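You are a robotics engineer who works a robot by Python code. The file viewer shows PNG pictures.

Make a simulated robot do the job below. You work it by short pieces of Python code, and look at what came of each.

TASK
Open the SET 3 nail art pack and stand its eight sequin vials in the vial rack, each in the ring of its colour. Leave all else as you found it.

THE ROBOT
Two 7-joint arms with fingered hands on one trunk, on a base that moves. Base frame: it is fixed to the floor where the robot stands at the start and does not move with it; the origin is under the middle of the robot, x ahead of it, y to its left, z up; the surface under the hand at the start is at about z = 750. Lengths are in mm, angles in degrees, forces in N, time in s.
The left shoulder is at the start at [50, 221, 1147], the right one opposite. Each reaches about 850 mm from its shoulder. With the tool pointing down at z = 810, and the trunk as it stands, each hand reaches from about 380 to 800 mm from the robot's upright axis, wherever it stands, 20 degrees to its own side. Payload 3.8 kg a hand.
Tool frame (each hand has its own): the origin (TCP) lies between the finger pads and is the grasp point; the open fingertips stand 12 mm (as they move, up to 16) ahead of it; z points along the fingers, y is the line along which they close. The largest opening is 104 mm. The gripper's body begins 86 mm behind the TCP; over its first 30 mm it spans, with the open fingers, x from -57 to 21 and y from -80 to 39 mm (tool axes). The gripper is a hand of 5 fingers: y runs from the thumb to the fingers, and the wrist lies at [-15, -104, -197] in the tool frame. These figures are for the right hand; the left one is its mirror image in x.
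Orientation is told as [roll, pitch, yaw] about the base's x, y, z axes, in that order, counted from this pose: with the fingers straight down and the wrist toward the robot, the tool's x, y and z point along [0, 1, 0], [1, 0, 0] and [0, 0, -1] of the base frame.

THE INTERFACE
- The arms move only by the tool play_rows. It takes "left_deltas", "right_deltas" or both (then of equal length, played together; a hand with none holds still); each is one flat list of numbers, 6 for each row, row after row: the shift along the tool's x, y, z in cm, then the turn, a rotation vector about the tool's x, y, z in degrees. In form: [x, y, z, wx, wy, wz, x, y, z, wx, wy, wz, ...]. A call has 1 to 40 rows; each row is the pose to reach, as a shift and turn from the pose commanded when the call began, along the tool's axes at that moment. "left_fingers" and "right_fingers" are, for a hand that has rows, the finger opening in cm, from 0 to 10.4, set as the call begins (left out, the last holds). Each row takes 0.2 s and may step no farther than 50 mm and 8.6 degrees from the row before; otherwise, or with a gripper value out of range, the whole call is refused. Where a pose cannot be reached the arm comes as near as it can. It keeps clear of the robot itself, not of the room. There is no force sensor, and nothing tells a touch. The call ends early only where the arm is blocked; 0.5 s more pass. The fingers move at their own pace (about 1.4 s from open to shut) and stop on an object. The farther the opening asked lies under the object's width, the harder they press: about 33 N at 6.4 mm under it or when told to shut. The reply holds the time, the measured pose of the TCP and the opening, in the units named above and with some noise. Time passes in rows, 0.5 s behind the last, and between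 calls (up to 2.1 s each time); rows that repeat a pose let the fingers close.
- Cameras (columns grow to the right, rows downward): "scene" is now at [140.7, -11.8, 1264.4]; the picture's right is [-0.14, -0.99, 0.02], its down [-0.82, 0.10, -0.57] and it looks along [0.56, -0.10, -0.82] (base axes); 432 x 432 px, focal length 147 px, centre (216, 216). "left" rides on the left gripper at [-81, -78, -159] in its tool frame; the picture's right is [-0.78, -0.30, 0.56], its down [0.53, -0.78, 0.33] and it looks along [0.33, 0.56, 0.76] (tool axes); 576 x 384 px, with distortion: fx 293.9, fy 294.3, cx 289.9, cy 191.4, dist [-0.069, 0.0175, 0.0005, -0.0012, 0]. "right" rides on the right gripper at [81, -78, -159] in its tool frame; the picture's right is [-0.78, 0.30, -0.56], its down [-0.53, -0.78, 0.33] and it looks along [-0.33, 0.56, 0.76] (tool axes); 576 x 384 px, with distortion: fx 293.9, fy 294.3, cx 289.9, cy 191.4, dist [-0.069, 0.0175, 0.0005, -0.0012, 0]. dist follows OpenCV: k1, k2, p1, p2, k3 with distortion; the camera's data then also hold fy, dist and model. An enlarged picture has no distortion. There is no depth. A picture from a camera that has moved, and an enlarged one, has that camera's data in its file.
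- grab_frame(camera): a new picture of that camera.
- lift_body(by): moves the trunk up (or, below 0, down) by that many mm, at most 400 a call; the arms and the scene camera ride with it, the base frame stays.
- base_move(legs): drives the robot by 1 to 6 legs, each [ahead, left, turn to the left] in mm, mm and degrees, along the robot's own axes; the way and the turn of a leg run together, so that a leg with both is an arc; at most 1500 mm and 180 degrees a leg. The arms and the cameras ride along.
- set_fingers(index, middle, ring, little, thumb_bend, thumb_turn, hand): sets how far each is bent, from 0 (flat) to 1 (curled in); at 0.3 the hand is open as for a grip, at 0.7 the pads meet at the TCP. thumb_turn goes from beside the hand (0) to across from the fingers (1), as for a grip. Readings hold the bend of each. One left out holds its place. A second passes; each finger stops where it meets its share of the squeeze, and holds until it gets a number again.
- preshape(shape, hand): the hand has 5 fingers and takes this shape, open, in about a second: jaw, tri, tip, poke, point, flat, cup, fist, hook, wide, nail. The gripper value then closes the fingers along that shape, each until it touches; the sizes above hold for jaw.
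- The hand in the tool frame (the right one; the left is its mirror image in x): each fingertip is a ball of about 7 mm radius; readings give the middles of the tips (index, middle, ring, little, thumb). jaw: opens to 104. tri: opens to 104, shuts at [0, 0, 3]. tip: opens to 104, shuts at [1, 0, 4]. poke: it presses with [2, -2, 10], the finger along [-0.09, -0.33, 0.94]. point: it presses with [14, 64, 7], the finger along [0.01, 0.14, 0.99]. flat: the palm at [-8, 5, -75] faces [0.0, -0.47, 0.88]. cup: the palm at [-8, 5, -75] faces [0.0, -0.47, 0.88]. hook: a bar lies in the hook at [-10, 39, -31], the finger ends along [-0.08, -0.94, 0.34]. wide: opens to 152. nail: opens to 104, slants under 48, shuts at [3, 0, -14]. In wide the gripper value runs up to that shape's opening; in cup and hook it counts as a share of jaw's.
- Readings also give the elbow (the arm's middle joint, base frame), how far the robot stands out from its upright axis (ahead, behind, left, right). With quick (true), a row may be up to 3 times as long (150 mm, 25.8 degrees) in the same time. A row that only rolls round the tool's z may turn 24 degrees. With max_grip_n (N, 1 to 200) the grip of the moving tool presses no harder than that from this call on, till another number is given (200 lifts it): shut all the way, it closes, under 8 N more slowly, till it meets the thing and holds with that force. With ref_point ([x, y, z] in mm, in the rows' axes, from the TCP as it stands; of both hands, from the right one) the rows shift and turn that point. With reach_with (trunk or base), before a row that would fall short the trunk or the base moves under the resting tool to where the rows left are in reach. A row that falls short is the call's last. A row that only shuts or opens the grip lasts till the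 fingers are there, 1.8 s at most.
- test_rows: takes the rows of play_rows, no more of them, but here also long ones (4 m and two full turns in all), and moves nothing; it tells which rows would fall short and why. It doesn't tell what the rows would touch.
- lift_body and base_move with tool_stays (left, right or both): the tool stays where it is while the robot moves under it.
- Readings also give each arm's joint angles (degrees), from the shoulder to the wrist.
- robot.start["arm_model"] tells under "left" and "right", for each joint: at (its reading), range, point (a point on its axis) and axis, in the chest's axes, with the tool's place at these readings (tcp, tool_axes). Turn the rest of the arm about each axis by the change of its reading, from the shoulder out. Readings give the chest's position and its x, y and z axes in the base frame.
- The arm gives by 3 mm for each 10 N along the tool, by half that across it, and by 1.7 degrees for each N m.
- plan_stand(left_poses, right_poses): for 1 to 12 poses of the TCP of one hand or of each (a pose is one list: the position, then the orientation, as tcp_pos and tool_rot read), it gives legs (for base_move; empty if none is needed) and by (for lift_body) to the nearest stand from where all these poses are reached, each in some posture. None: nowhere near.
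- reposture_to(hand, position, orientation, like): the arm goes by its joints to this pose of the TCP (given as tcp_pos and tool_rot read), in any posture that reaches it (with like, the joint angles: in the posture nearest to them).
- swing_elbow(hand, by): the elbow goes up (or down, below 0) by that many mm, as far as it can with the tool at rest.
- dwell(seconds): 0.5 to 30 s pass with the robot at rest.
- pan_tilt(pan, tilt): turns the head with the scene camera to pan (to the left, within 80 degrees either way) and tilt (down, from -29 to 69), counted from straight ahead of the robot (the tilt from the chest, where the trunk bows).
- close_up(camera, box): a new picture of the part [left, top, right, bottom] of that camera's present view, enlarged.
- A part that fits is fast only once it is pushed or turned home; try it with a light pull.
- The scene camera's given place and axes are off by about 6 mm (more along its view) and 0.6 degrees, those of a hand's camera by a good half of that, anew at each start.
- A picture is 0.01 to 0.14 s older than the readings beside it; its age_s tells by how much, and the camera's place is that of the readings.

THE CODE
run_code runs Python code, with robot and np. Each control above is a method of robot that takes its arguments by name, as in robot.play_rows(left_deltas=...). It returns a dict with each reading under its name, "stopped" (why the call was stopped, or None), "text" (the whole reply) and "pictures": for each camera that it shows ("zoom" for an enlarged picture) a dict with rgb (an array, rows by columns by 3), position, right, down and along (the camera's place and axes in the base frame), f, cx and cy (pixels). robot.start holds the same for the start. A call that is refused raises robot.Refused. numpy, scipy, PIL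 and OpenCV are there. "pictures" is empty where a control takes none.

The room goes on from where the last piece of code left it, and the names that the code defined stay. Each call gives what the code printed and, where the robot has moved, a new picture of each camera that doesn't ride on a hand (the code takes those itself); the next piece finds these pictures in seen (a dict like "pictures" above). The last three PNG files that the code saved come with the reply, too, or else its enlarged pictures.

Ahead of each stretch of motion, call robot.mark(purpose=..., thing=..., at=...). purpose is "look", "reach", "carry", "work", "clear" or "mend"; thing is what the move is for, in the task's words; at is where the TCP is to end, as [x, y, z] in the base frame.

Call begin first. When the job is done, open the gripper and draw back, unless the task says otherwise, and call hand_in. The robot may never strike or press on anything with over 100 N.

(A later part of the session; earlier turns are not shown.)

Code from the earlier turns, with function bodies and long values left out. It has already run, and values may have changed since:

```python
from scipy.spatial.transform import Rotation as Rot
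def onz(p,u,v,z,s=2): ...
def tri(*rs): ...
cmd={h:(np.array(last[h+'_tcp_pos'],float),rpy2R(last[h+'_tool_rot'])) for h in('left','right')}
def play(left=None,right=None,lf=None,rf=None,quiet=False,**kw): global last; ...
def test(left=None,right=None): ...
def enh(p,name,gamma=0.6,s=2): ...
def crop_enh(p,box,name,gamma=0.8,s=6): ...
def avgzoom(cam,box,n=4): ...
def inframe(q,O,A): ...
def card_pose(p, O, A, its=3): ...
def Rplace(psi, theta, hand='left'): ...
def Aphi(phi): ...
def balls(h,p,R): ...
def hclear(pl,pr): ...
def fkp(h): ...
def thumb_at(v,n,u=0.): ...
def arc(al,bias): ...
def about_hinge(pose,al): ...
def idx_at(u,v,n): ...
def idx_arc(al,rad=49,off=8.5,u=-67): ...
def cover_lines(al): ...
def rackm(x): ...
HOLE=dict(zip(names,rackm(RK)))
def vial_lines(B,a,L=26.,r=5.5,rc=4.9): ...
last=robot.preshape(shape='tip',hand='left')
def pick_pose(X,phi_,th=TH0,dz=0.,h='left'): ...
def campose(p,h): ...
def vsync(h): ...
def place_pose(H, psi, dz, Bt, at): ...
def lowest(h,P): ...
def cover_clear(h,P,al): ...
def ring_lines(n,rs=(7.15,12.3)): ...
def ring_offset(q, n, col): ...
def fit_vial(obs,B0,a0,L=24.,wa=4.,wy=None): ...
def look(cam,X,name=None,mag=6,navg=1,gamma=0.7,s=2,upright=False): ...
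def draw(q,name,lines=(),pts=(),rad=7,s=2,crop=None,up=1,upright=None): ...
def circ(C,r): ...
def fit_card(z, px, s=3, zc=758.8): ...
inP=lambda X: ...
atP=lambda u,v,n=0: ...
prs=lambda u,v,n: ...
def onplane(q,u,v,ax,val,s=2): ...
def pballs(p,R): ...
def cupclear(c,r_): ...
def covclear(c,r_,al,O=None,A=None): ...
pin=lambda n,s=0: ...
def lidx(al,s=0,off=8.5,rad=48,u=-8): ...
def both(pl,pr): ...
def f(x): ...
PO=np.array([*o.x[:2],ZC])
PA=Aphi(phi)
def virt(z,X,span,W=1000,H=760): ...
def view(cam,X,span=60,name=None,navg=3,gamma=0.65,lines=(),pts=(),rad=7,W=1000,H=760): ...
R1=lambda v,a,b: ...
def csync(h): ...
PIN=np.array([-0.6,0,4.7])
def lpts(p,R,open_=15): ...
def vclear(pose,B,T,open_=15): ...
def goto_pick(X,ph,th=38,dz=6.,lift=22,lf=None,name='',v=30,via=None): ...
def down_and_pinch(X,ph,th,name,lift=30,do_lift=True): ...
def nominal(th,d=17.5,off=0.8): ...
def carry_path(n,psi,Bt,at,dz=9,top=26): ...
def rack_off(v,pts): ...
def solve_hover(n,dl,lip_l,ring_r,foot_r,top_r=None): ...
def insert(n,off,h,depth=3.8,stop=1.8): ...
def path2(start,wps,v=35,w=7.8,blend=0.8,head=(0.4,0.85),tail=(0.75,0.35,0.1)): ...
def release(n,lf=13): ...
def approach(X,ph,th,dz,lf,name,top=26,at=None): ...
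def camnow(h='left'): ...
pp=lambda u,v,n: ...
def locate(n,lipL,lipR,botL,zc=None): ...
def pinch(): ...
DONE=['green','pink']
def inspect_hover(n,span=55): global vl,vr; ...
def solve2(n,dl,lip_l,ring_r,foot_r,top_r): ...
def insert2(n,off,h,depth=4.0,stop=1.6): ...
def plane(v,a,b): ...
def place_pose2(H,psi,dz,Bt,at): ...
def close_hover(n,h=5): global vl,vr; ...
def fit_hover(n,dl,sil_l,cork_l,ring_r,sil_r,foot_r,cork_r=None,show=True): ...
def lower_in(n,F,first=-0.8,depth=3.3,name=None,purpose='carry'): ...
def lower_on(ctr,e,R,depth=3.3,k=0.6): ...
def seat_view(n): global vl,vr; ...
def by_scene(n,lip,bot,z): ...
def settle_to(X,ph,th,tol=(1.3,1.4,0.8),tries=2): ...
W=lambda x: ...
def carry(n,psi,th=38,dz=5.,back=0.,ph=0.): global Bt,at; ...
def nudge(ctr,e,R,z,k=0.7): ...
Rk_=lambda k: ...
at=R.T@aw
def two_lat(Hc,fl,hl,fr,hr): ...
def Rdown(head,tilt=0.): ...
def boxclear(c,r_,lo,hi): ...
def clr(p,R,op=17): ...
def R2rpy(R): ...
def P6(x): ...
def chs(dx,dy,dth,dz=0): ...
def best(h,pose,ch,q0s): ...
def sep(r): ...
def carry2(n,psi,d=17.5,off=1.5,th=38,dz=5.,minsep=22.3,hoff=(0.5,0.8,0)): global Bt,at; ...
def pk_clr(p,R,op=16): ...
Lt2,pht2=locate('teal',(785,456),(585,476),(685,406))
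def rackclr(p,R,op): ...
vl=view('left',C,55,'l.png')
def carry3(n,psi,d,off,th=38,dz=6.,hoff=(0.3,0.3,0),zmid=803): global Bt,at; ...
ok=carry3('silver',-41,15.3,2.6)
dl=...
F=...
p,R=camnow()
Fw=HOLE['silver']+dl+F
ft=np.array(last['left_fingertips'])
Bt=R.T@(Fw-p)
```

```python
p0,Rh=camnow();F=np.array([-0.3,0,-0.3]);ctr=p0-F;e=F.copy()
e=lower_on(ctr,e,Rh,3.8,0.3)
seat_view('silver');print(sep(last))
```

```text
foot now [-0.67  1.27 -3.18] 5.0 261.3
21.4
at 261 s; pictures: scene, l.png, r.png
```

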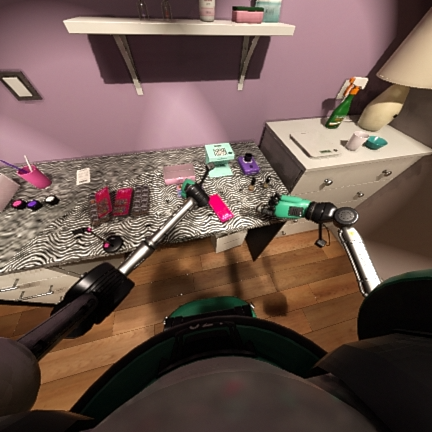

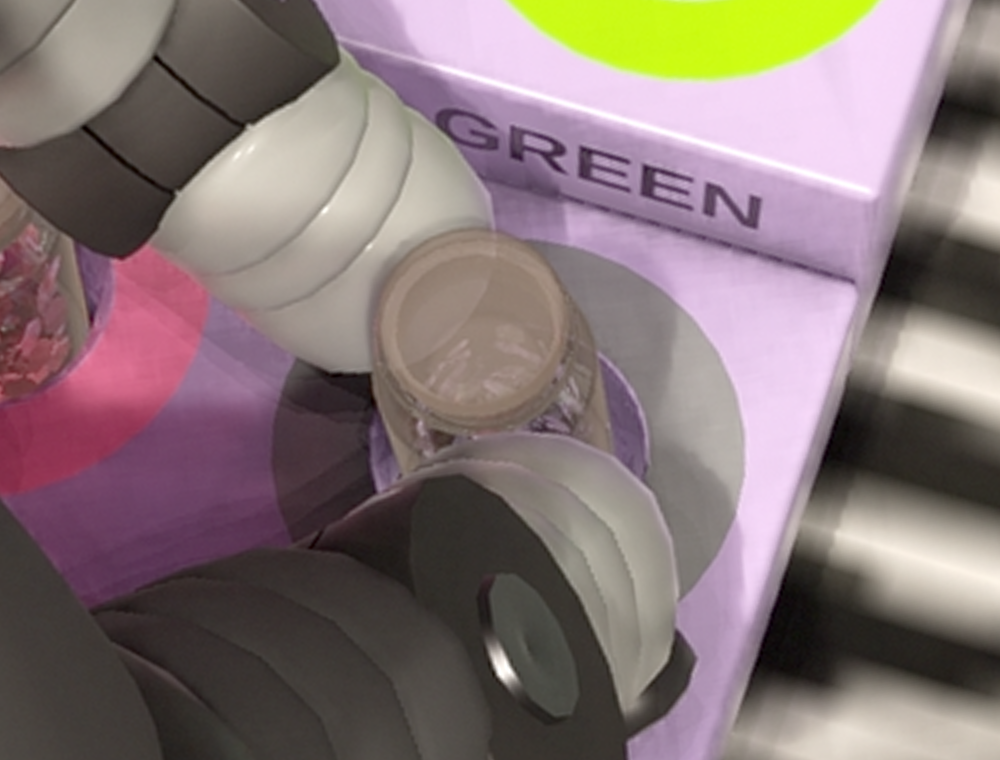

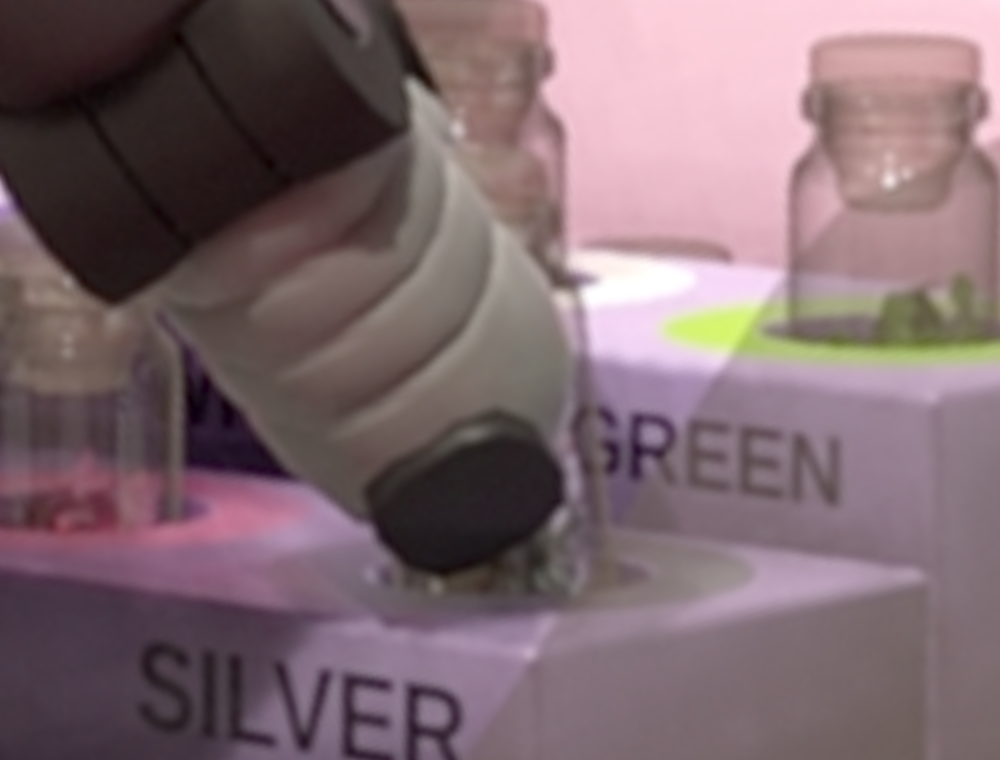

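```python
pc,Rc=cmd['left'];t=pc+np.array([0.55,-0.95,-0.9])
play(left=[(pc+(t-pc)*[1,1,0.3],Rc),(t,Rc)],quiet=True)
p,R2=camnow();e=p+(R2-Rh)@Bt-ctr;print(e.round(2),sep(last))
seat_view('silver')
```

```text
[-0.58  0.96 -3.54] 21.4
at 262 s; pictures: scene, l.png, r.png
```

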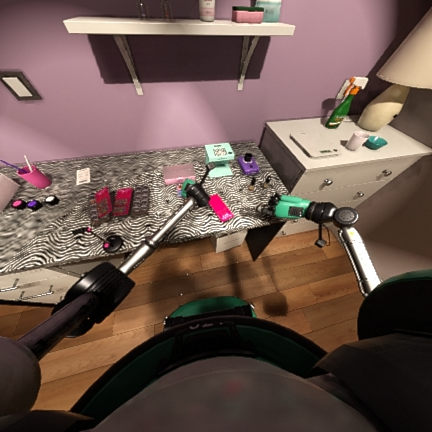

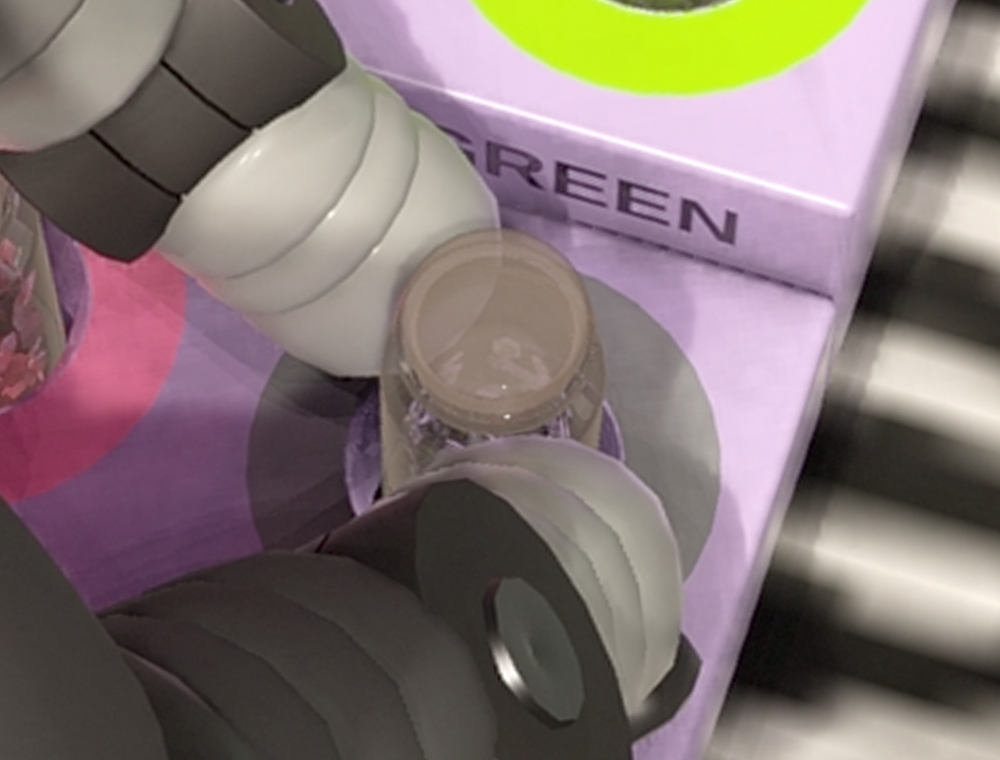

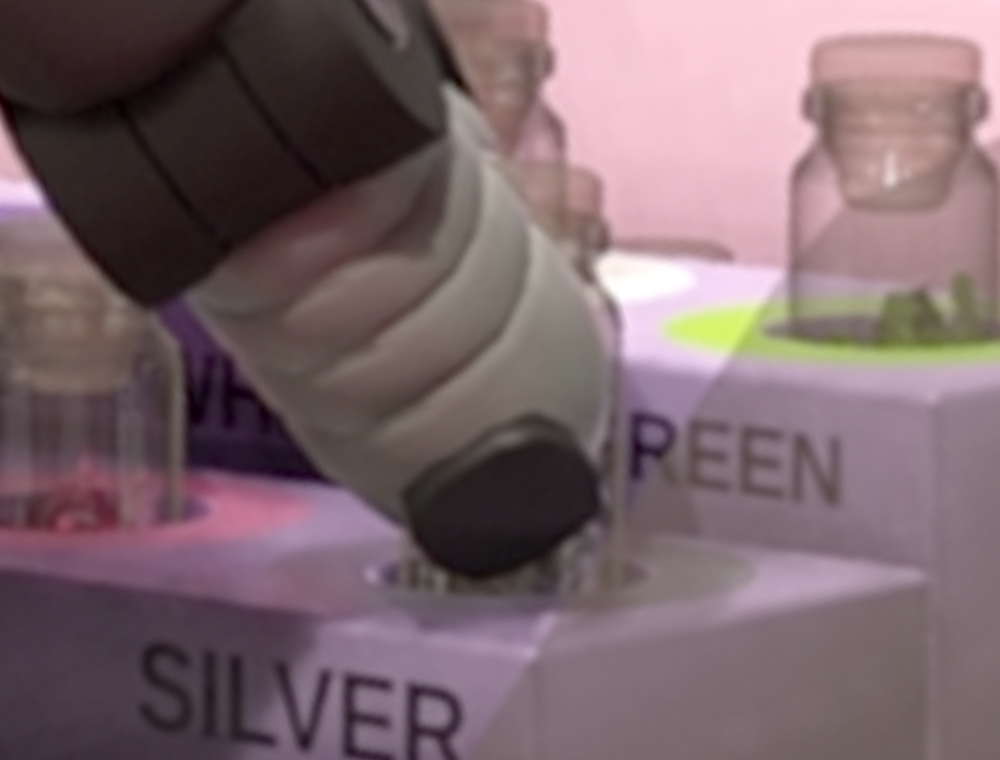

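```python
robot.mark(purpose='clear',thing='silver sequin vial',at=[float(x) for x in camnow()[0]])
r=play(left=[cmd['left']],lf=14.5,quiet=True);print(sep(r),r['left_fingertips'][0],r['left_fingertips'][4])
seat_view('silver');vs=view('scene',[530,-90,760],200,'s.png',navg=6)
```

```text
30.2 [-0.8, 14.5, 3.9] [0.9, -15.6, 2.7]
at 263 s; pictures: scene, l.png, r.png, s.png
```

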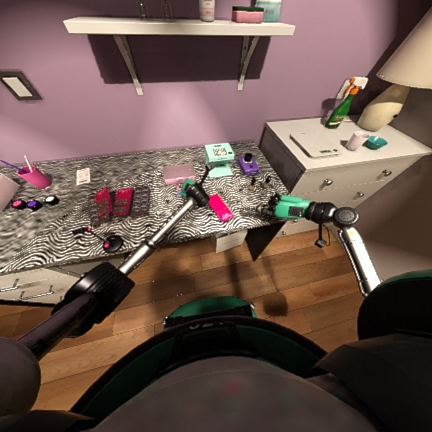

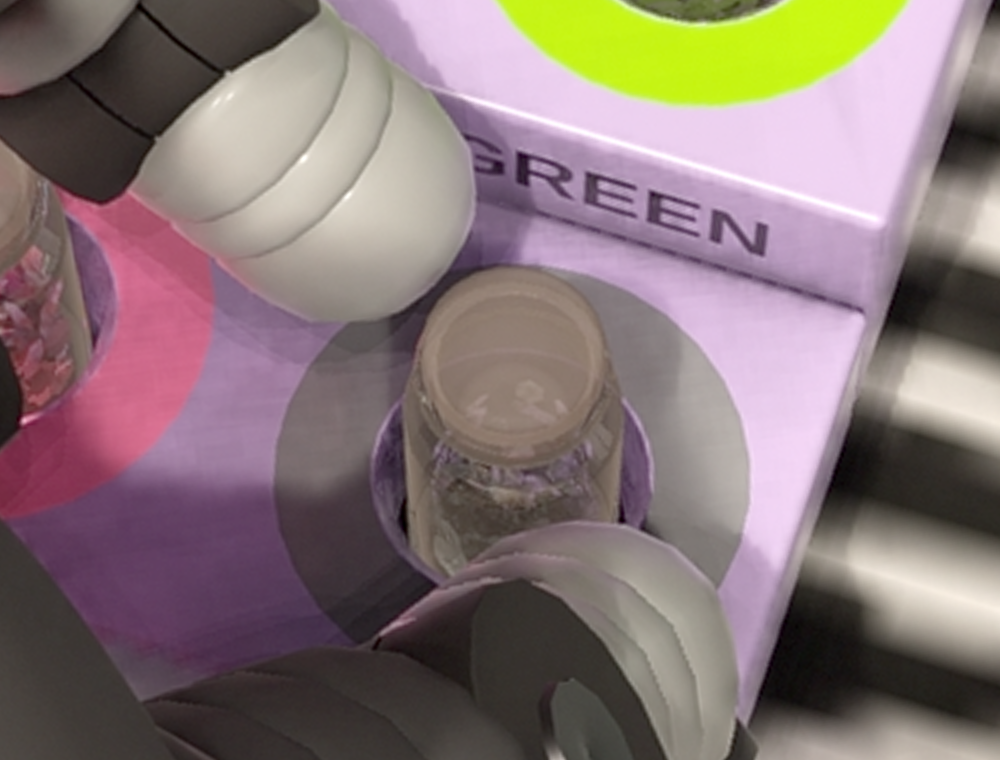

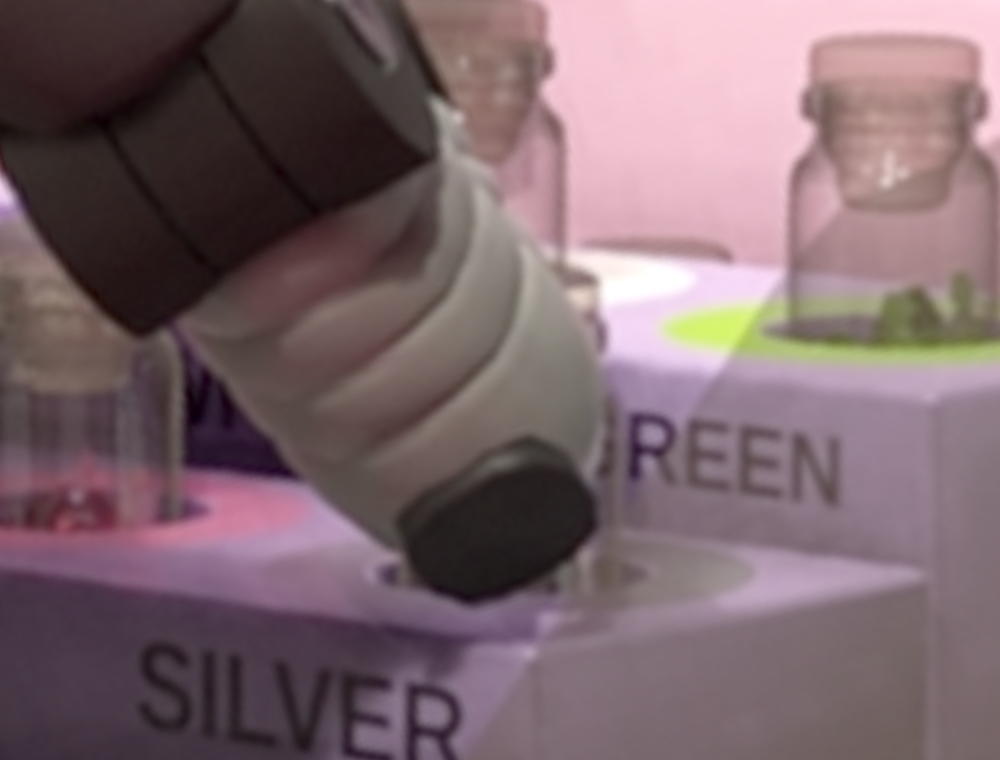

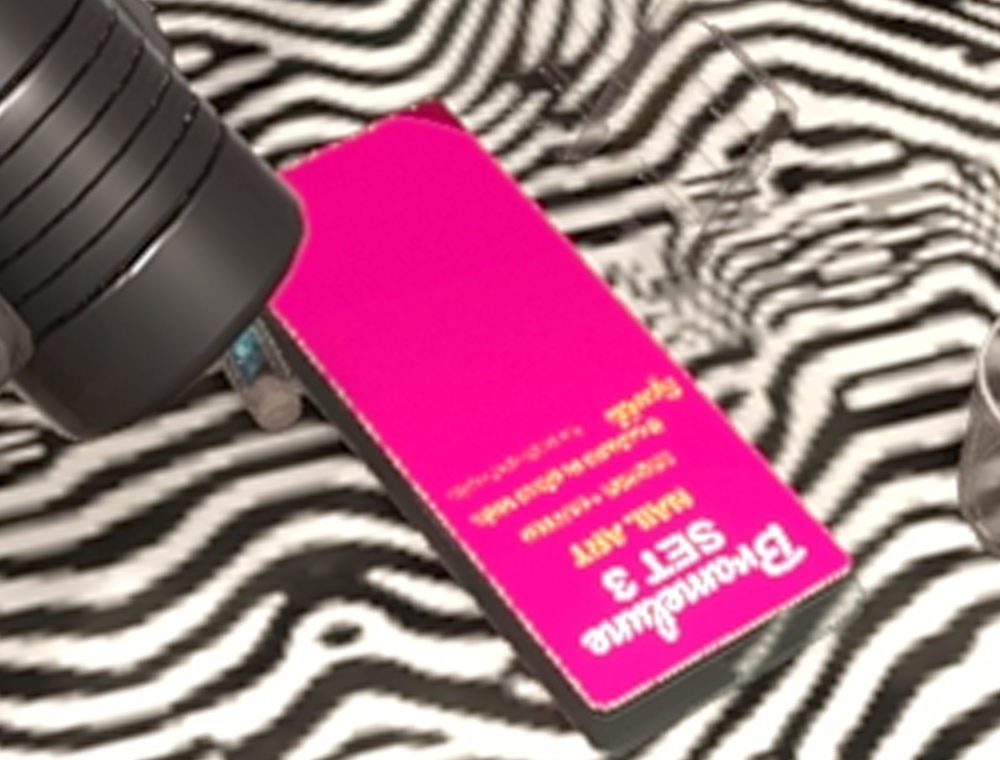

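```python
DONE.append('silver')
SO2=np.array([3.5,0.7,0])
for n,uv,z in (('NL',(595,715),760.5),('NR',(855,563),760.5),('FR',(438,99),760.5),('left edge',(275,305),760.5),('wall foot',(303,392),749.3),('wall foot',(600,748),749.3)):
    x=onz(vs,*uv,z,1)+SO2;print(n,x.round(1),inP(x).round(1))
def thumb_pose(u,v,z,psi):
    R=Rplace(psi,38);T=PO+PA@np.array([u,v,0.]);T[2]=z;return (T-R@np.array([0.5,-15.6,2.7]),R)
p,R=csync('left');S=thumb_pose(66,46,760.5,-60);Rm_=Rot.from_matrix([R,S[1]]);bk=-Aphi(-41)[:,0]
P1=[(p+bk*0.3+[0,0,2],R),(p+bk*2+[0,0,9],R)]
w=[(p+[-5,2,20],Rm_.mean([0.95,0.05]).as_matrix()),(np.array([*S[0][:2],796])+[3,2,0],Rm_.mean([0.15,0.85]).as_matrix()),(S[0]+[0,0,12],S[1]),S]
P=P1+path2(P1[-1],w,v=[18,28,24,12],w=8.2,blend=0.7,head=(0.7,))
tealB=Lt2+21.3*Aphi(12)[:,0]+[0,0,0.6];tealT=Lt2-2.2*Aphi(12)[:,0]+[0,0,0.6]
for x in P: print(x[0].round(),rackclr(*x,16),pk_clr(*x))
r=test(left=P)
```

```text
NL [452.5 -90.4 760.5] [[-65.5  33.6   0. ]]
NR [ 475.6 -146.6  760.5] [[-63.9 -27.2   0. ]]
FR [610.5 -92.  760.5] [[ 81.6 -24.2   0. ]]
left edge [561.3 -48.5 760.5] [[51.2 34.   0. ]]
wall foot [546.7 -51.2 749.3] [[ 36.6  36.6 -11.2]]
wall foot [452.  -91.5 749.3] [[-66.3  32.8 -11.2]]
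[628. -15. 781.] {'back': (0.9, 0), 'front': (5.2, 3), 'vials': (1.9, 0, 'silver')} (769.4, 'card', 29.2, 'cover', (67, 21), 'teal', (42.9, 5))
[627. -14. 788.] {'back': (6.6, 0), 'front': (12.2, 3), 'vials': (3.6, 0, 'silver')} (776.4, 'card', 34.7, 'cover', (70, 21), 'teal', (47.2, 4))
[621. -14. 795.] {'back': (16.0, 0), 'front': (20.4, 3), 'vials': (7.6, 0, 'silver')} (784.1, 'card', 37.6, 'cover', (72, 21), 'teal', (48.9, 4))
[606. -17. 797.] {'back': (27.7, 0), 'front': (22.7, 0), 'vials': (10.9, 0, 'silver')} (786.2, 'card', 30.1, 'cover', (71, 21), 'teal', (42.0, 3))
[591. -20. 793.] {'back': (38.2, 1), 'front': (20.4, 0), 'vials': (17.1, 0, 'silver')} (781.4, 'card', 22.4, 'cover', (70, 21), 'teal', (27.6, 3))
[585. -23. 779.] {'back': (37.0, 1), 'front': (13.8, 0), 'vials': (18.3, 1, 'silver')} (767.4, 'card', 10.3, 'cover', (68, 21), 'teal', (12.3, 3))
[584. -23. 768.] {'back': (35.9, 1), 'front': (9.0, 1), 'vials': (16.3, 1, 'pink')} (756.6, 'card', 3.4, 'cover', (66, 21), 'teal', (4.5, 3))
[584. -23. 764.] {'back': (35.7, 1), 'front': (6.8, 1), 'vials': (15.2, 2, 'pink')} (752.9, 'card', 2.7, 'cover', (66, 21), 'teal', (2.3, 3))
[584. -23. 763.] {'back': (35.6, 1), 'front': (6.3, 1), 'vials': (14.7, 2, 'pink')} (751.8, 'card', 2.7, 'cover', (66, 21), 'teal', (1.7, 3))
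every row is in reach
left fingertips at the last pose, as now bent (base frame): [[598.0, -16.0, 760.0], [563.0, 9.0, 798.0], [550.0, 23.0, 793.0], [543.0, 34.0, 791.0], [571.0, -31.0, 761.0]]
at 263 s; pictures: scene
```

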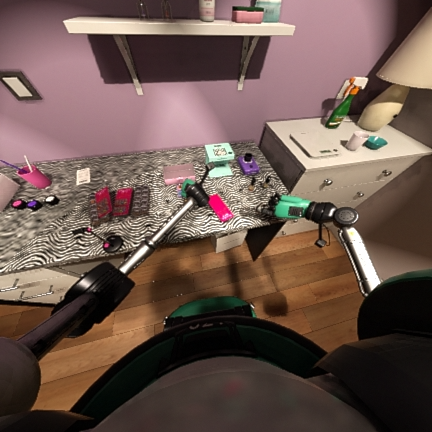

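```python
S=thumb_pose(70,47,760.8,-48);Rm_=Rot.from_matrix([R,S[1]])
w=[(p+[-5,2,20],Rm_.mean([0.95,0.05]).as_matrix()),(np.array([*S[0][:2],794])+[3,2,0],Rm_.mean([0.15,0.85]).as_matrix()),(S[0]+[0,0,12],S[1]),S]
P=P1+path2(P1[-1],w,v=[18,24,20,10],w=8.2,blend=0.7,head=(0.7,),tail=(0.6,0.25))
dirp=Aphi(-83)[:,0];Pp_=[(S[0]+dirp*s,S[1]) for s in (3,9,17,26,35,43,47,48)]
for x in P+Pp_: print(x[0].round(),rackclr(*x,16),pk_clr(*x))
r=test(left=P+Pp_)
```

```text
[628. -15. 781.] {'back': (0.9, 0), 'front': (5.2, 3), 'vials': (1.9, 0, 'silver')} (769.4, 'card', 29.2, 'cover', (67, 21), 'teal', (42.9, 5))
[627. -14. 788.] {'back': (6.6, 0), 'front': (12.2, 3), 'vials': (3.6, 0, 'silver')} (776.4, 'card', 34.7, 'cover', (70, 21), 'teal', (47.2, 4))
[619. -14. 795.] {'back': (16.6, 0), 'front': (20.4, 0), 'vials': (7.7, 0, 'silver')} (783.8, 'card', 36.8, 'cover', (72, 21), 'teal', (48.1, 4))
[601. -15. 795.] {'back': (31.1, 0), 'front': (20.7, 0), 'vials': (13.7, 0, 'silver')} (784.1, 'card', 27.4, 'cover', (72, 21), 'teal', (38.1, 3))
[588. -17. 785.] {'back': (39.3, 1), 'front': (16.3, 0), 'vials': (18.5, 1, 'pink')} (774.1, 'card', 16.6, 'cover', (70, 21), 'teal', (21.6, 3))
[585. -18. 772.] {'back': (37.8, 1), 'front': (11.2, 0), 'vials': (17.3, 1, 'pink')} (760.5, 'card', 6.3, 'cover', (68, 21), 'teal', (10.2, 3))
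[585. -18. 766.] {'back': (37.6, 1), 'front': (9.1, 1), 'vials': (17.3, 1, 'pink')} (754.5, 'card', 4.0, 'cover', (67, 21), 'teal', (6.2, 3))
[585. -18. 763.] {'back': (37.6, 1), 'front': (8.0, 1), 'vials': (17.3, 1, 'pink')} (752.1, 'card', 3.9, 'cover', (67, 21), 'teal', (4.7, 3))
[585. -21. 763.] {'back': (37.5, 1), 'front': (7.9, 1), 'vials': (17.6, 1, 'pink')} (752.1, 'card', 0.9, 'cover', (64, 21), 'teal', (3.6, 3))
[586. -27. 763.] {'back': (37.3, 1), 'front': (7.7, 1), 'vials': (18.5, 1, 'pink')} (752.1, 'card', -4.9, 'cover', (59, 21), 'teal', (2.6, 3))
[587. -35. 763.] {'back': (36.9, 1), 'front': (7.5, 1), 'vials': (16.2, 1, 'silver')} (752.1, 'card', -7.8, 'cover', (51, 21), 'teal', (4.4, 3))
[588. -44. 763.] {'back': (36.6, 1), 'front': (7.1, 1), 'vials': (15.7, 1, 'silver')} (752.1, 'card', -7.8, 'cover', (42, 21), 'teal', (9.2, 4))
[589. -53. 763.] {'back': (36.3, 1), 'front': (6.8, 1), 'vials': (16.7, 1, 'silver')} (752.1, 'card', -7.8, 'cover', (33, 21), 'teal', (15.4, 4))
[590. -61. 763.] {'back': (36.2, 1), 'front': (7.3, 1), 'vials': (18.2, 2, 'silver')} (752.1, 'card', -7.8, 'cover', (26, 21), 'teal', (15.4, 8))
[591. -65. 763.] {'back': (36.6, 1), 'front': (8.8, 1), 'vials': (19.0, 2, 'silver')} (752.1, 'card', -7.8, 'cover', (22, 21), 'teal', (13.5, 8))
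[591. -66. 763.] {'back': (36.7, 1), 'front': (9.3, 1), 'vials': (19.3, 2, 'silver')} (752.1, 'card', -7.8, 'cover', (21, 21), 'teal', (13.1, 8))
every row is in reach
left fingertips at the last pose, as now bent (base frame): [[604.0, -56.0, 760.0], [564.0, -39.0, 798.0], [549.0, -28.0, 794.0], [540.0, -18.0, 791.0], [580.0, -77.0, 761.0]]
at 263 s; pictures: scene
```

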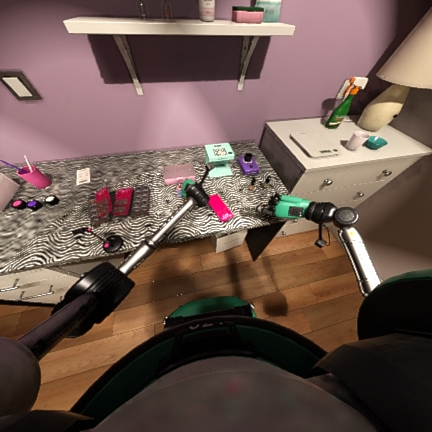

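```python
robot.mark(purpose='reach',thing='SET 3 nail art pack',at=[float(x) for x in S[0]])
r=play(left=P)
p,R=camnow();ft=np.array(r['left_fingertips']);T=p+R@ft[4];print('thumb',T.round(1),inP(T).round(1))
vl=view('left',T+[-10,-15,-3],110,'l.png',navg=3);vr=view('right',T,80,'r.png',navg=6)
```

```text
t 265.3 stopped None
left [585.5, -16.7, 763.0] [-38.0, 0.2, 42.0] gap 12.6 q [33.5, 10.1, -49.5, 88.6, -15.6, -66.9, 109.8] err [ 0.5  1.5 -0.2] 0.2
thumb [574.5 -30.6 760.4] [[69.9 46.  -0.1]]
at 265 s; pictures: scene, l.png, r.png
```

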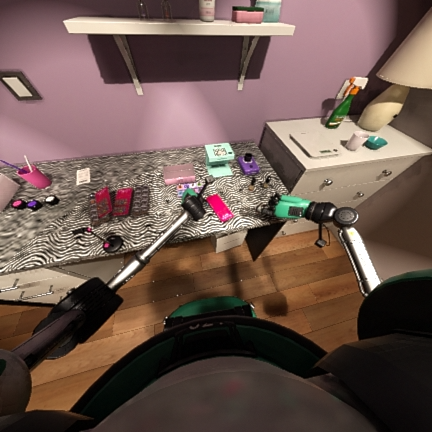

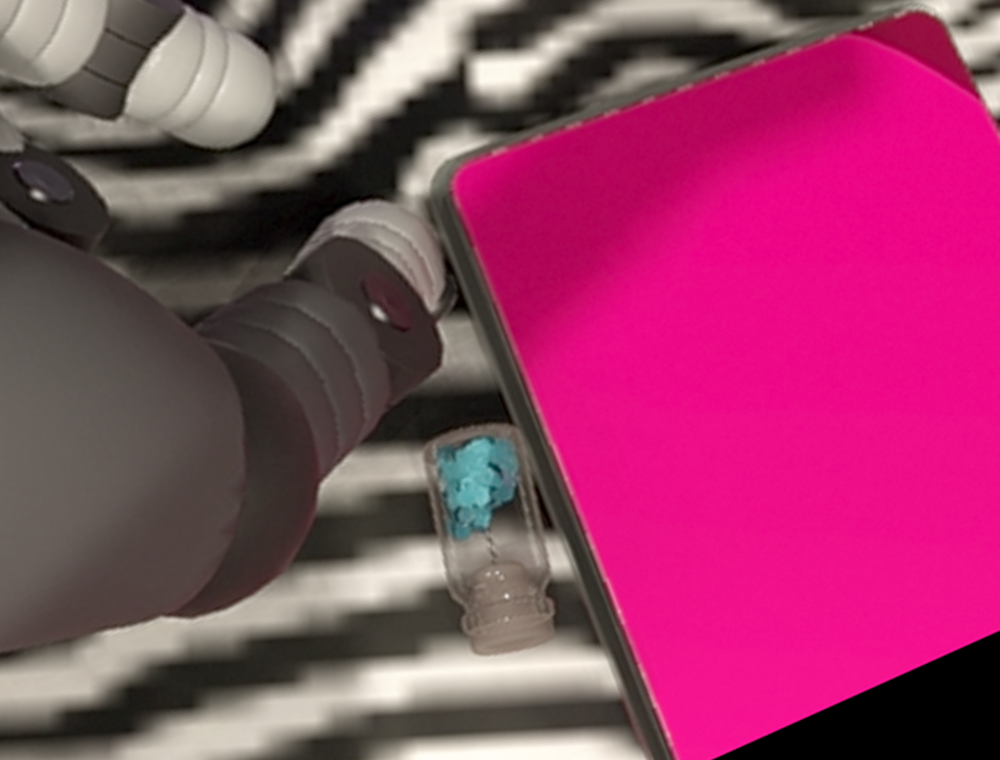

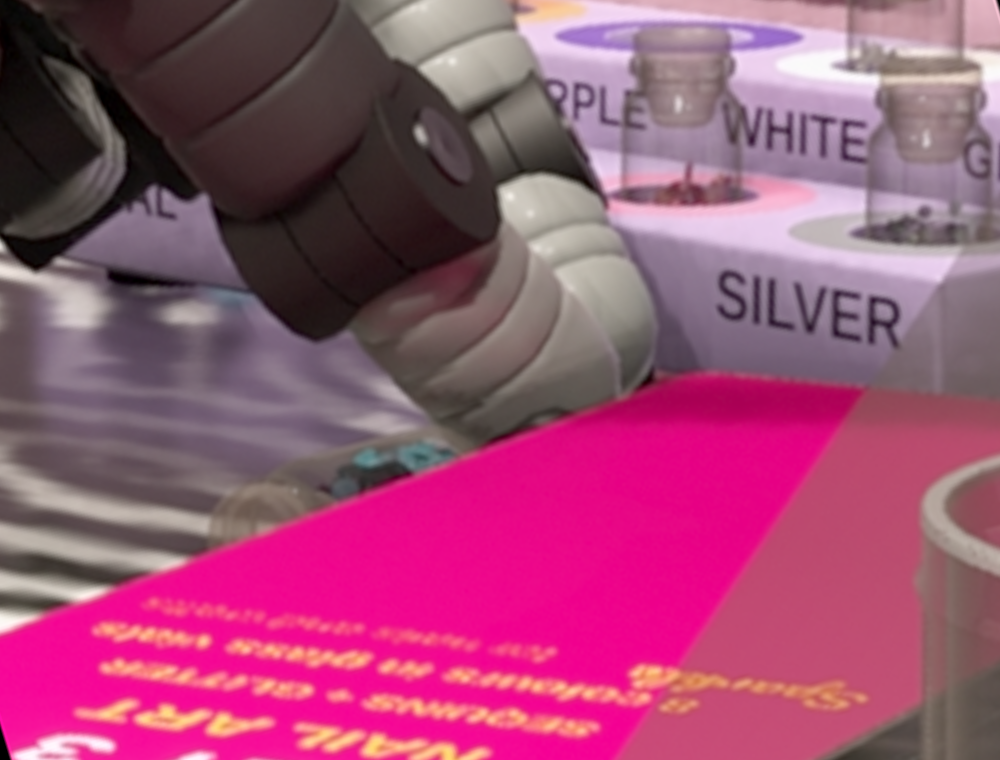

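```python
pc,Rc=cmd['left'];dirp=Aphi(-86)[:,0];Pp_=[(pc+dirp*s,Rc) for s in (2.5,7,14,22,30,37,42,44.5)]
robot.mark(purpose='work',thing='SET 3 nail art pack',at=[float(x) for x in Pp_[-1][0]])
r=play(left=Pp_)
vl=view('left',[552,-58,756],90,'l.png',navg=3);vr=view('right',[550,-45,756],70,'r.png',navg=6);vs=view('scene',[525,-120,760],230,'s.png',navg=6)
```

```text
t 267.3 stopped None
left [588.7, -60.7, 762.9] [-38.0, 0.2, 42.0] gap 12.6 q [35.7, 2.9, -51.0, 81.6, -18.9, -67.4, 111.4] err [ 0.6  1.9 -0.3] 0.2
at 267 s; pictures: scene, l.png, r.png, s.png
```

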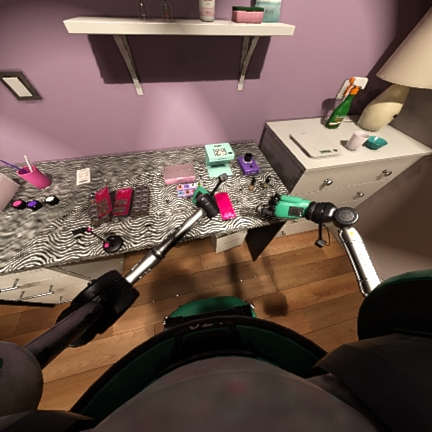

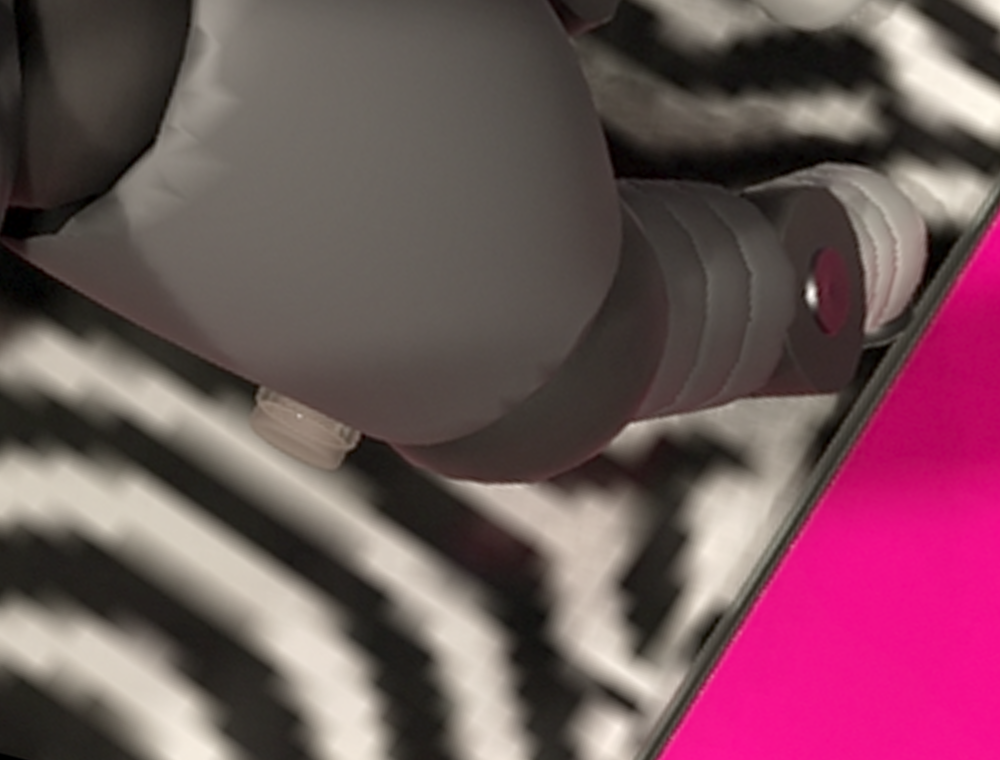

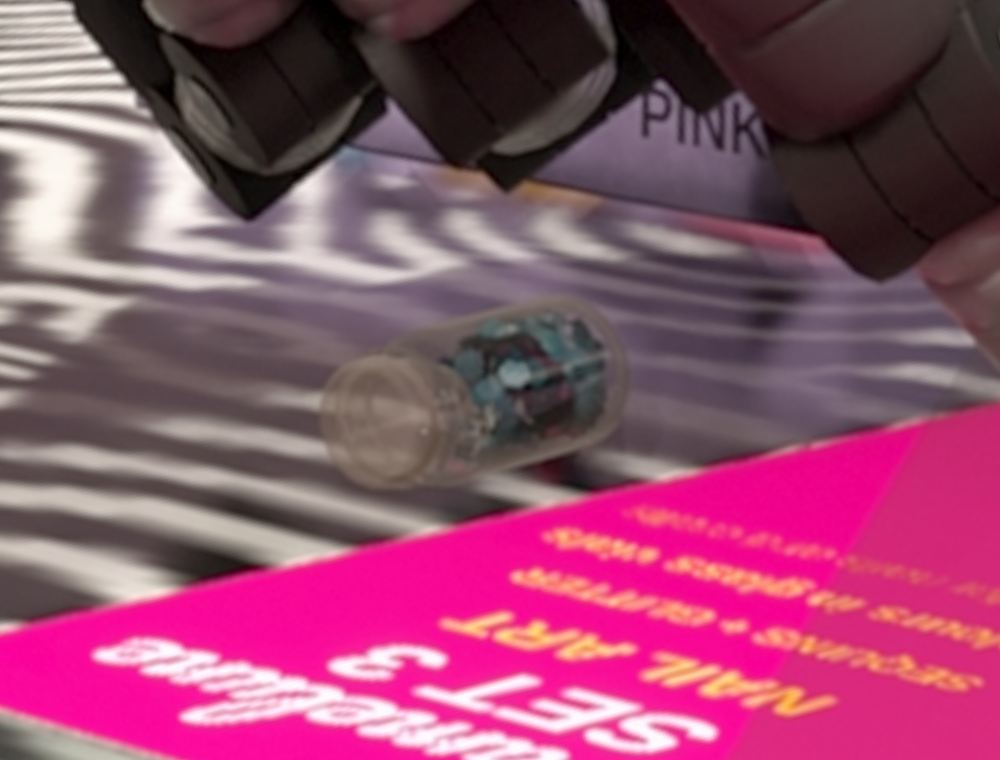

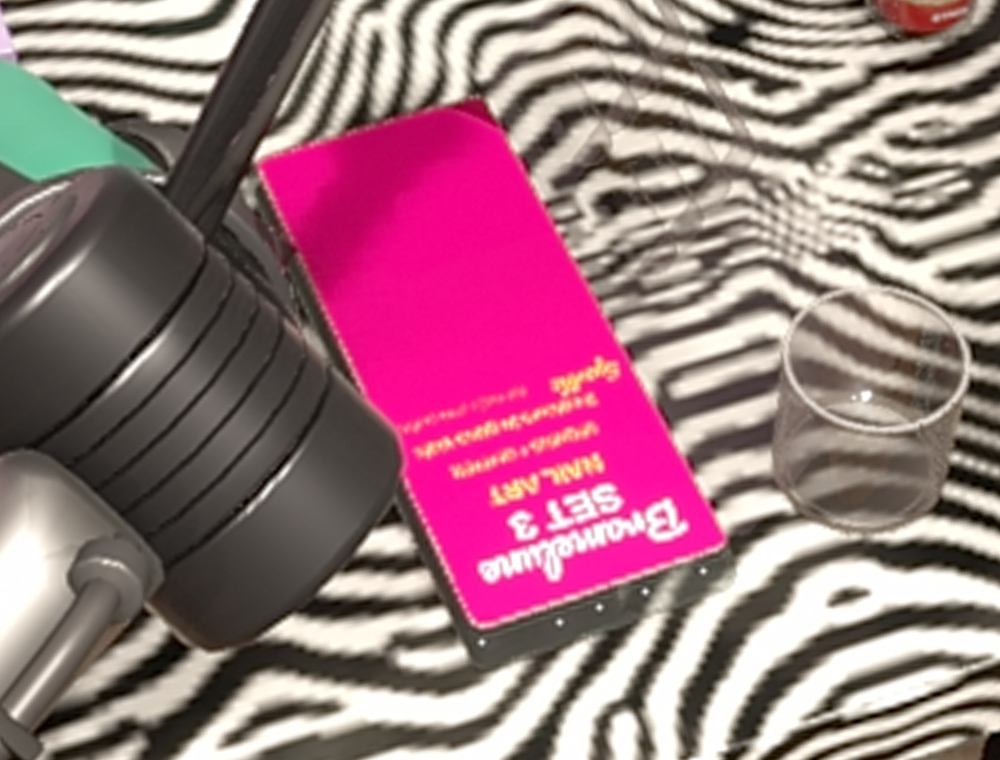

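```python
C4=[onz(vs,*uv,760.5,1)+SO2 for uv in ((478,629),(728,545),(483,97),(259,161))];print(np.round(C4,1))
PO=np.mean(C4,0);dd=(C4[3]+C4[2]-C4[0]-C4[1]);phi=np.degrees(np.arctan2(dd[1],dd[0]));PA=Aphi(phi);print(PO,phi)
print('cup',onz(vs,876,358,789,1).round(1))
L,e=tri(R1(vl,309,421),R1(vr,388,421));print(L,e,inP(L));Bq=onz(vr,572,365,L[2],1);print(Bq,np.degrees(np.arctan2(*(Bq-L)[1::-1])))
for uv in ((640,757),(998,178)): print('wall',onz(vl,*uv,755,1).round(1))
ph=12.;A=Aphi(ph);L[2]=754.5;X=L+3.0*A[:,0]+[0,0,0.7]
def pk_clr(p,R,op=16):
    c,r_,i=lpts(p,R,op);x=(c-PO)@PA;D=np.linalg.norm(x-np.clip(x,[-75,-31,-12],[75,32.5,0]),axis=1)-r_
    return round(float((c[:,2]-r_).min()),1),'card',round(float(D.min()),1),'cover',covclear(c,r_,122),'teal',vclear((p,R),tealB,tealT,op)
p,R=csync('left');tg=pick_pose(X,ph,38,9.0);Rm_=Rot.from_matrix([R,tg[1]])
w=[(p+[-3,8,14],Rm_.mean([0.93,0.07]).as_matrix()),(np.array([560,-40,790.]),Rm_.mean([0.5,0.5]).as_matrix()),(tg[0]+[2,0,13],Rm_.mean([0.06,0.94]).as_matrix()),tg]
P=path2((p,R),w,v=[14,35,35,12],w=8.3,blend=1.0)
for x in P[::2]+[pick_pose(X,ph,38,0)]: print(x[0].round(),rackclr(*x,16)['vials'],pk_clr(*x))
print(len(P));r=test(left=P)
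```

```text
[[ 463.9  -95.7  760.5]
 [ 469.7 -154.5  760.5]
 [ 615.4 -140.2  760.5]
 [ 609.9  -81.6  760.5]]
[ 539.7235848  -118.02727339  760.5       ] 5.555045460180927
cup [ 485.9 -194.2  789. ]
[538.5 -46.9 755. ] [0.1, 0.1] [[ 5.66742458 70.91168083 -5.5       ]]
[560.01847759 -40.81292963 755.        ] 15.79495841967426
wall [533.4 -88.4 755. ]
wall [596.5 -81.8 755. ]
[588. -60. 768.] (21.1, 1, 'silver') (756.6, 'card', 2.0, 'cover', (64, 21), 'teal', (20.1, 8))
[582. -53. 779.] (25.5, 1, 'silver') (765.5, 'card', 14.8, 'cover', (74, 21), 'teal', (19.4, 3))
[576. -49. 782.] (33.4, 1, 'silver') (766.1, 'card', 21.9, 'cover', (82, 21), 'teal', (12.7, 3))
[570. -45. 785.] (42.2, 0, 'silver') (767.4, 'card', 30.1, 'cover', (91, 21), 'teal', (8.9, 3))
[563. -42. 788.] (49.1, 0, 'silver') (769.6, 'card', 38.9, 'cover', (96, 0), 'teal', (9.4, 3))
[558. -41. 789.] (56.2, 0, 'silver') (770.0, 'card', 39.1, 'cover', (95, 1), 'teal', (10.8, 3))
[553. -43. 786.] (63.6, 0, 'silver') (768.7, 'card', 34.0, 'cover', (86, 7), 'teal', (10.4, 3))
[548. -44. 784.] (71.3, 0, 'silver') (768.2, 'card', 28.9, 'cover', (79, 14), 'teal', (10.8, 3))
[543. -46. 782.] (79.2, 0, 'silver') (768.5, 'card', 23.5, 'cover', (70, 14), 'teal', (11.4, 3))
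[539. -47. 773.] (81.8, 3, 'silver') (761.5, 'card', 12.5, 'cover', (62, 14), 'teal', (5.7, 3))
[538. -47. 768.] (82.4, 3, 'silver') (756.4, 'card', 8.4, 'cover', (60, 14), 'teal', (2.3, 3))
[538. -47. 759.] (82.9, 3, 'silver') (747.4, 'card', 3.0, 'cover', (57, 14), 'teal', (-1.0, 3))
21
every row is in reach
left fingertips at the last pose, as now bent (base frame): [[544.0, -59.0, 765.0], [505.0, -49.0, 804.0], [508.0, -44.0, 822.0], [509.0, -43.0, 834.0], [536.0, -29.0, 766.0]]
at 267 s; pictures: scene
```

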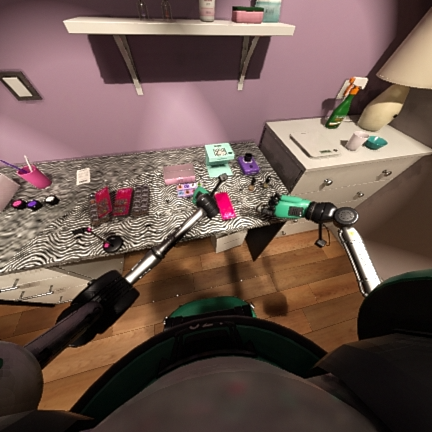

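```python
robot.mark(purpose='reach',thing='teal sequin vial',at=[float(x) for x in pick_pose(X,ph,38,0)[0]])
r=play(left=P)
p,R=camnow();print('pinch err',((p+R@PIN-X)@A).round(1))
vl=view('left',L+[7,1,3],55,'l.png',navg=3);vr=view('right',L+[7,1,3],60,'r.png',navg=8)
```

```text
t 271.9 stopped None
left [538.5, -46.9, 767.3] [52.1, -0.2, -78.0] gap 12.6 q [68.0, 26.5, -98.3, 98.5, -5.5, -44.7, 18.7] err [ 0.3  0.1 -0.3] 0.2
pinch err [-0.3 -0.4  7.8]
at 272 s; pictures: scene, l.png, r.png
```

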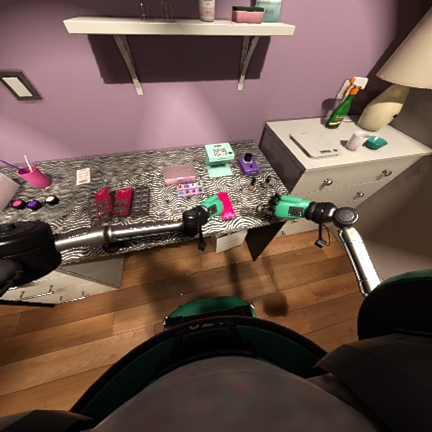

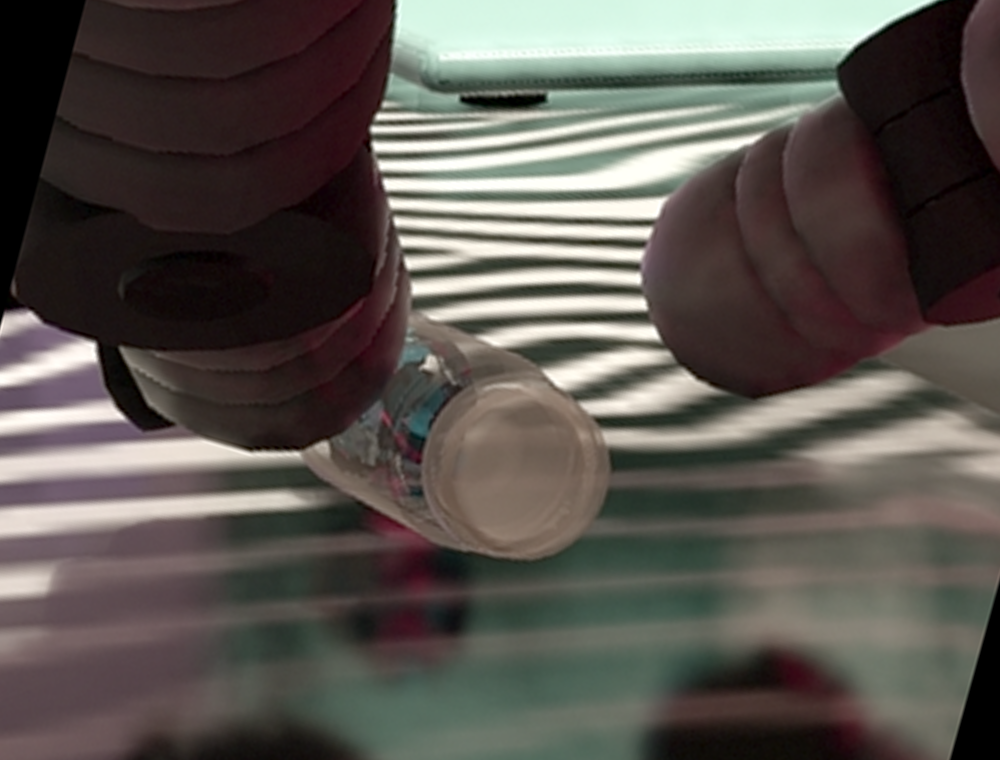

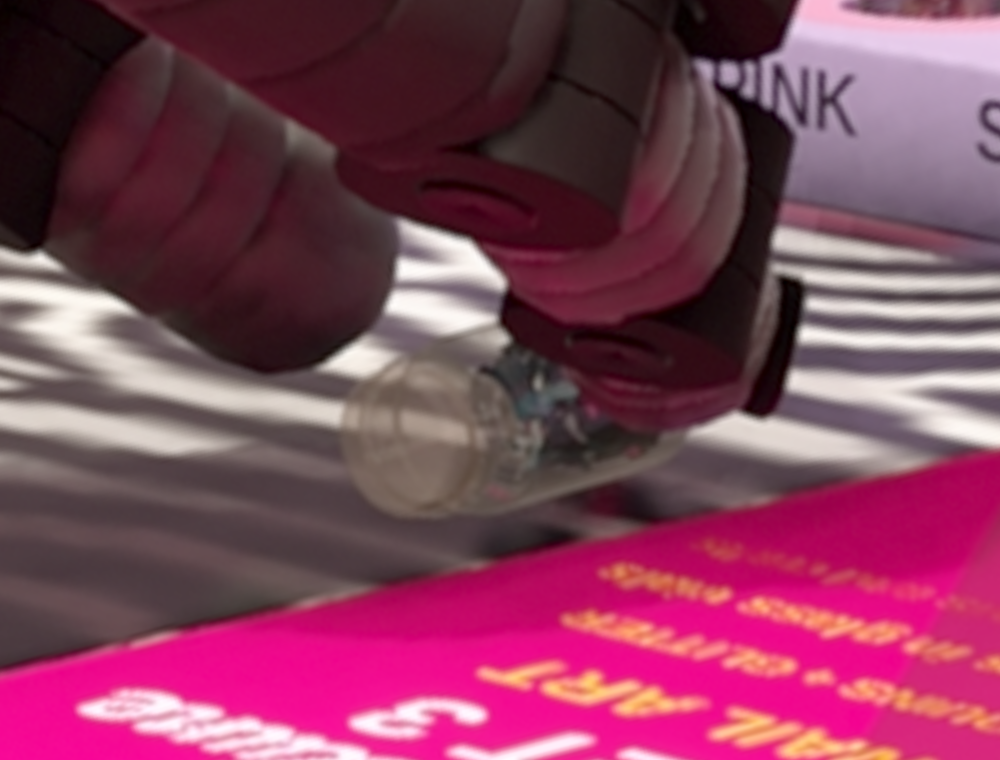

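```python
L,ph2=locate('teal',(513,469),(421,436),(385,392))
p,R=camnow();print('pinch rel lip',((p+R@PIN-L)@A).round(1))
X=L+3.3*A[:,0]+[0,0,0.6];pc,Rc=cmd['left'];d=X-(p+R@PIN);print(d.round(1))
play(left=[(pc+d*np.array(k),Rc) for k in ([0.8,0.8,0.4],[1,1,0.8],[1,1,0.96],[1,1,1])],quiet=True)
p,R=camnow();ea=(p+R@PIN-X)@A;print(ea.round(1))
if -1.1<ea[0]<1.5 and abs(ea[1])<2.2 and -1.2<ea[2]<0.45: r=pinch();print(sep(r))
vl=view('left',L+[7,1,3],55,'l.png',navg=3);vr=view('right',L+[7,1,3],60,'r.png',navg=6)
```

```text
teal lip [539.8 -45.5 754.2] [[ 7.1 72.2 -6.3]] [0.5, 0.5] len 19.7 heading 11.1
pinch rel lip [ 1.1 -1.5  8.8]
[ 1.8  1.9 -8.2]
[0.1 2.3 0.4]
at 273 s; pictures: scene, l.png, r.png
```

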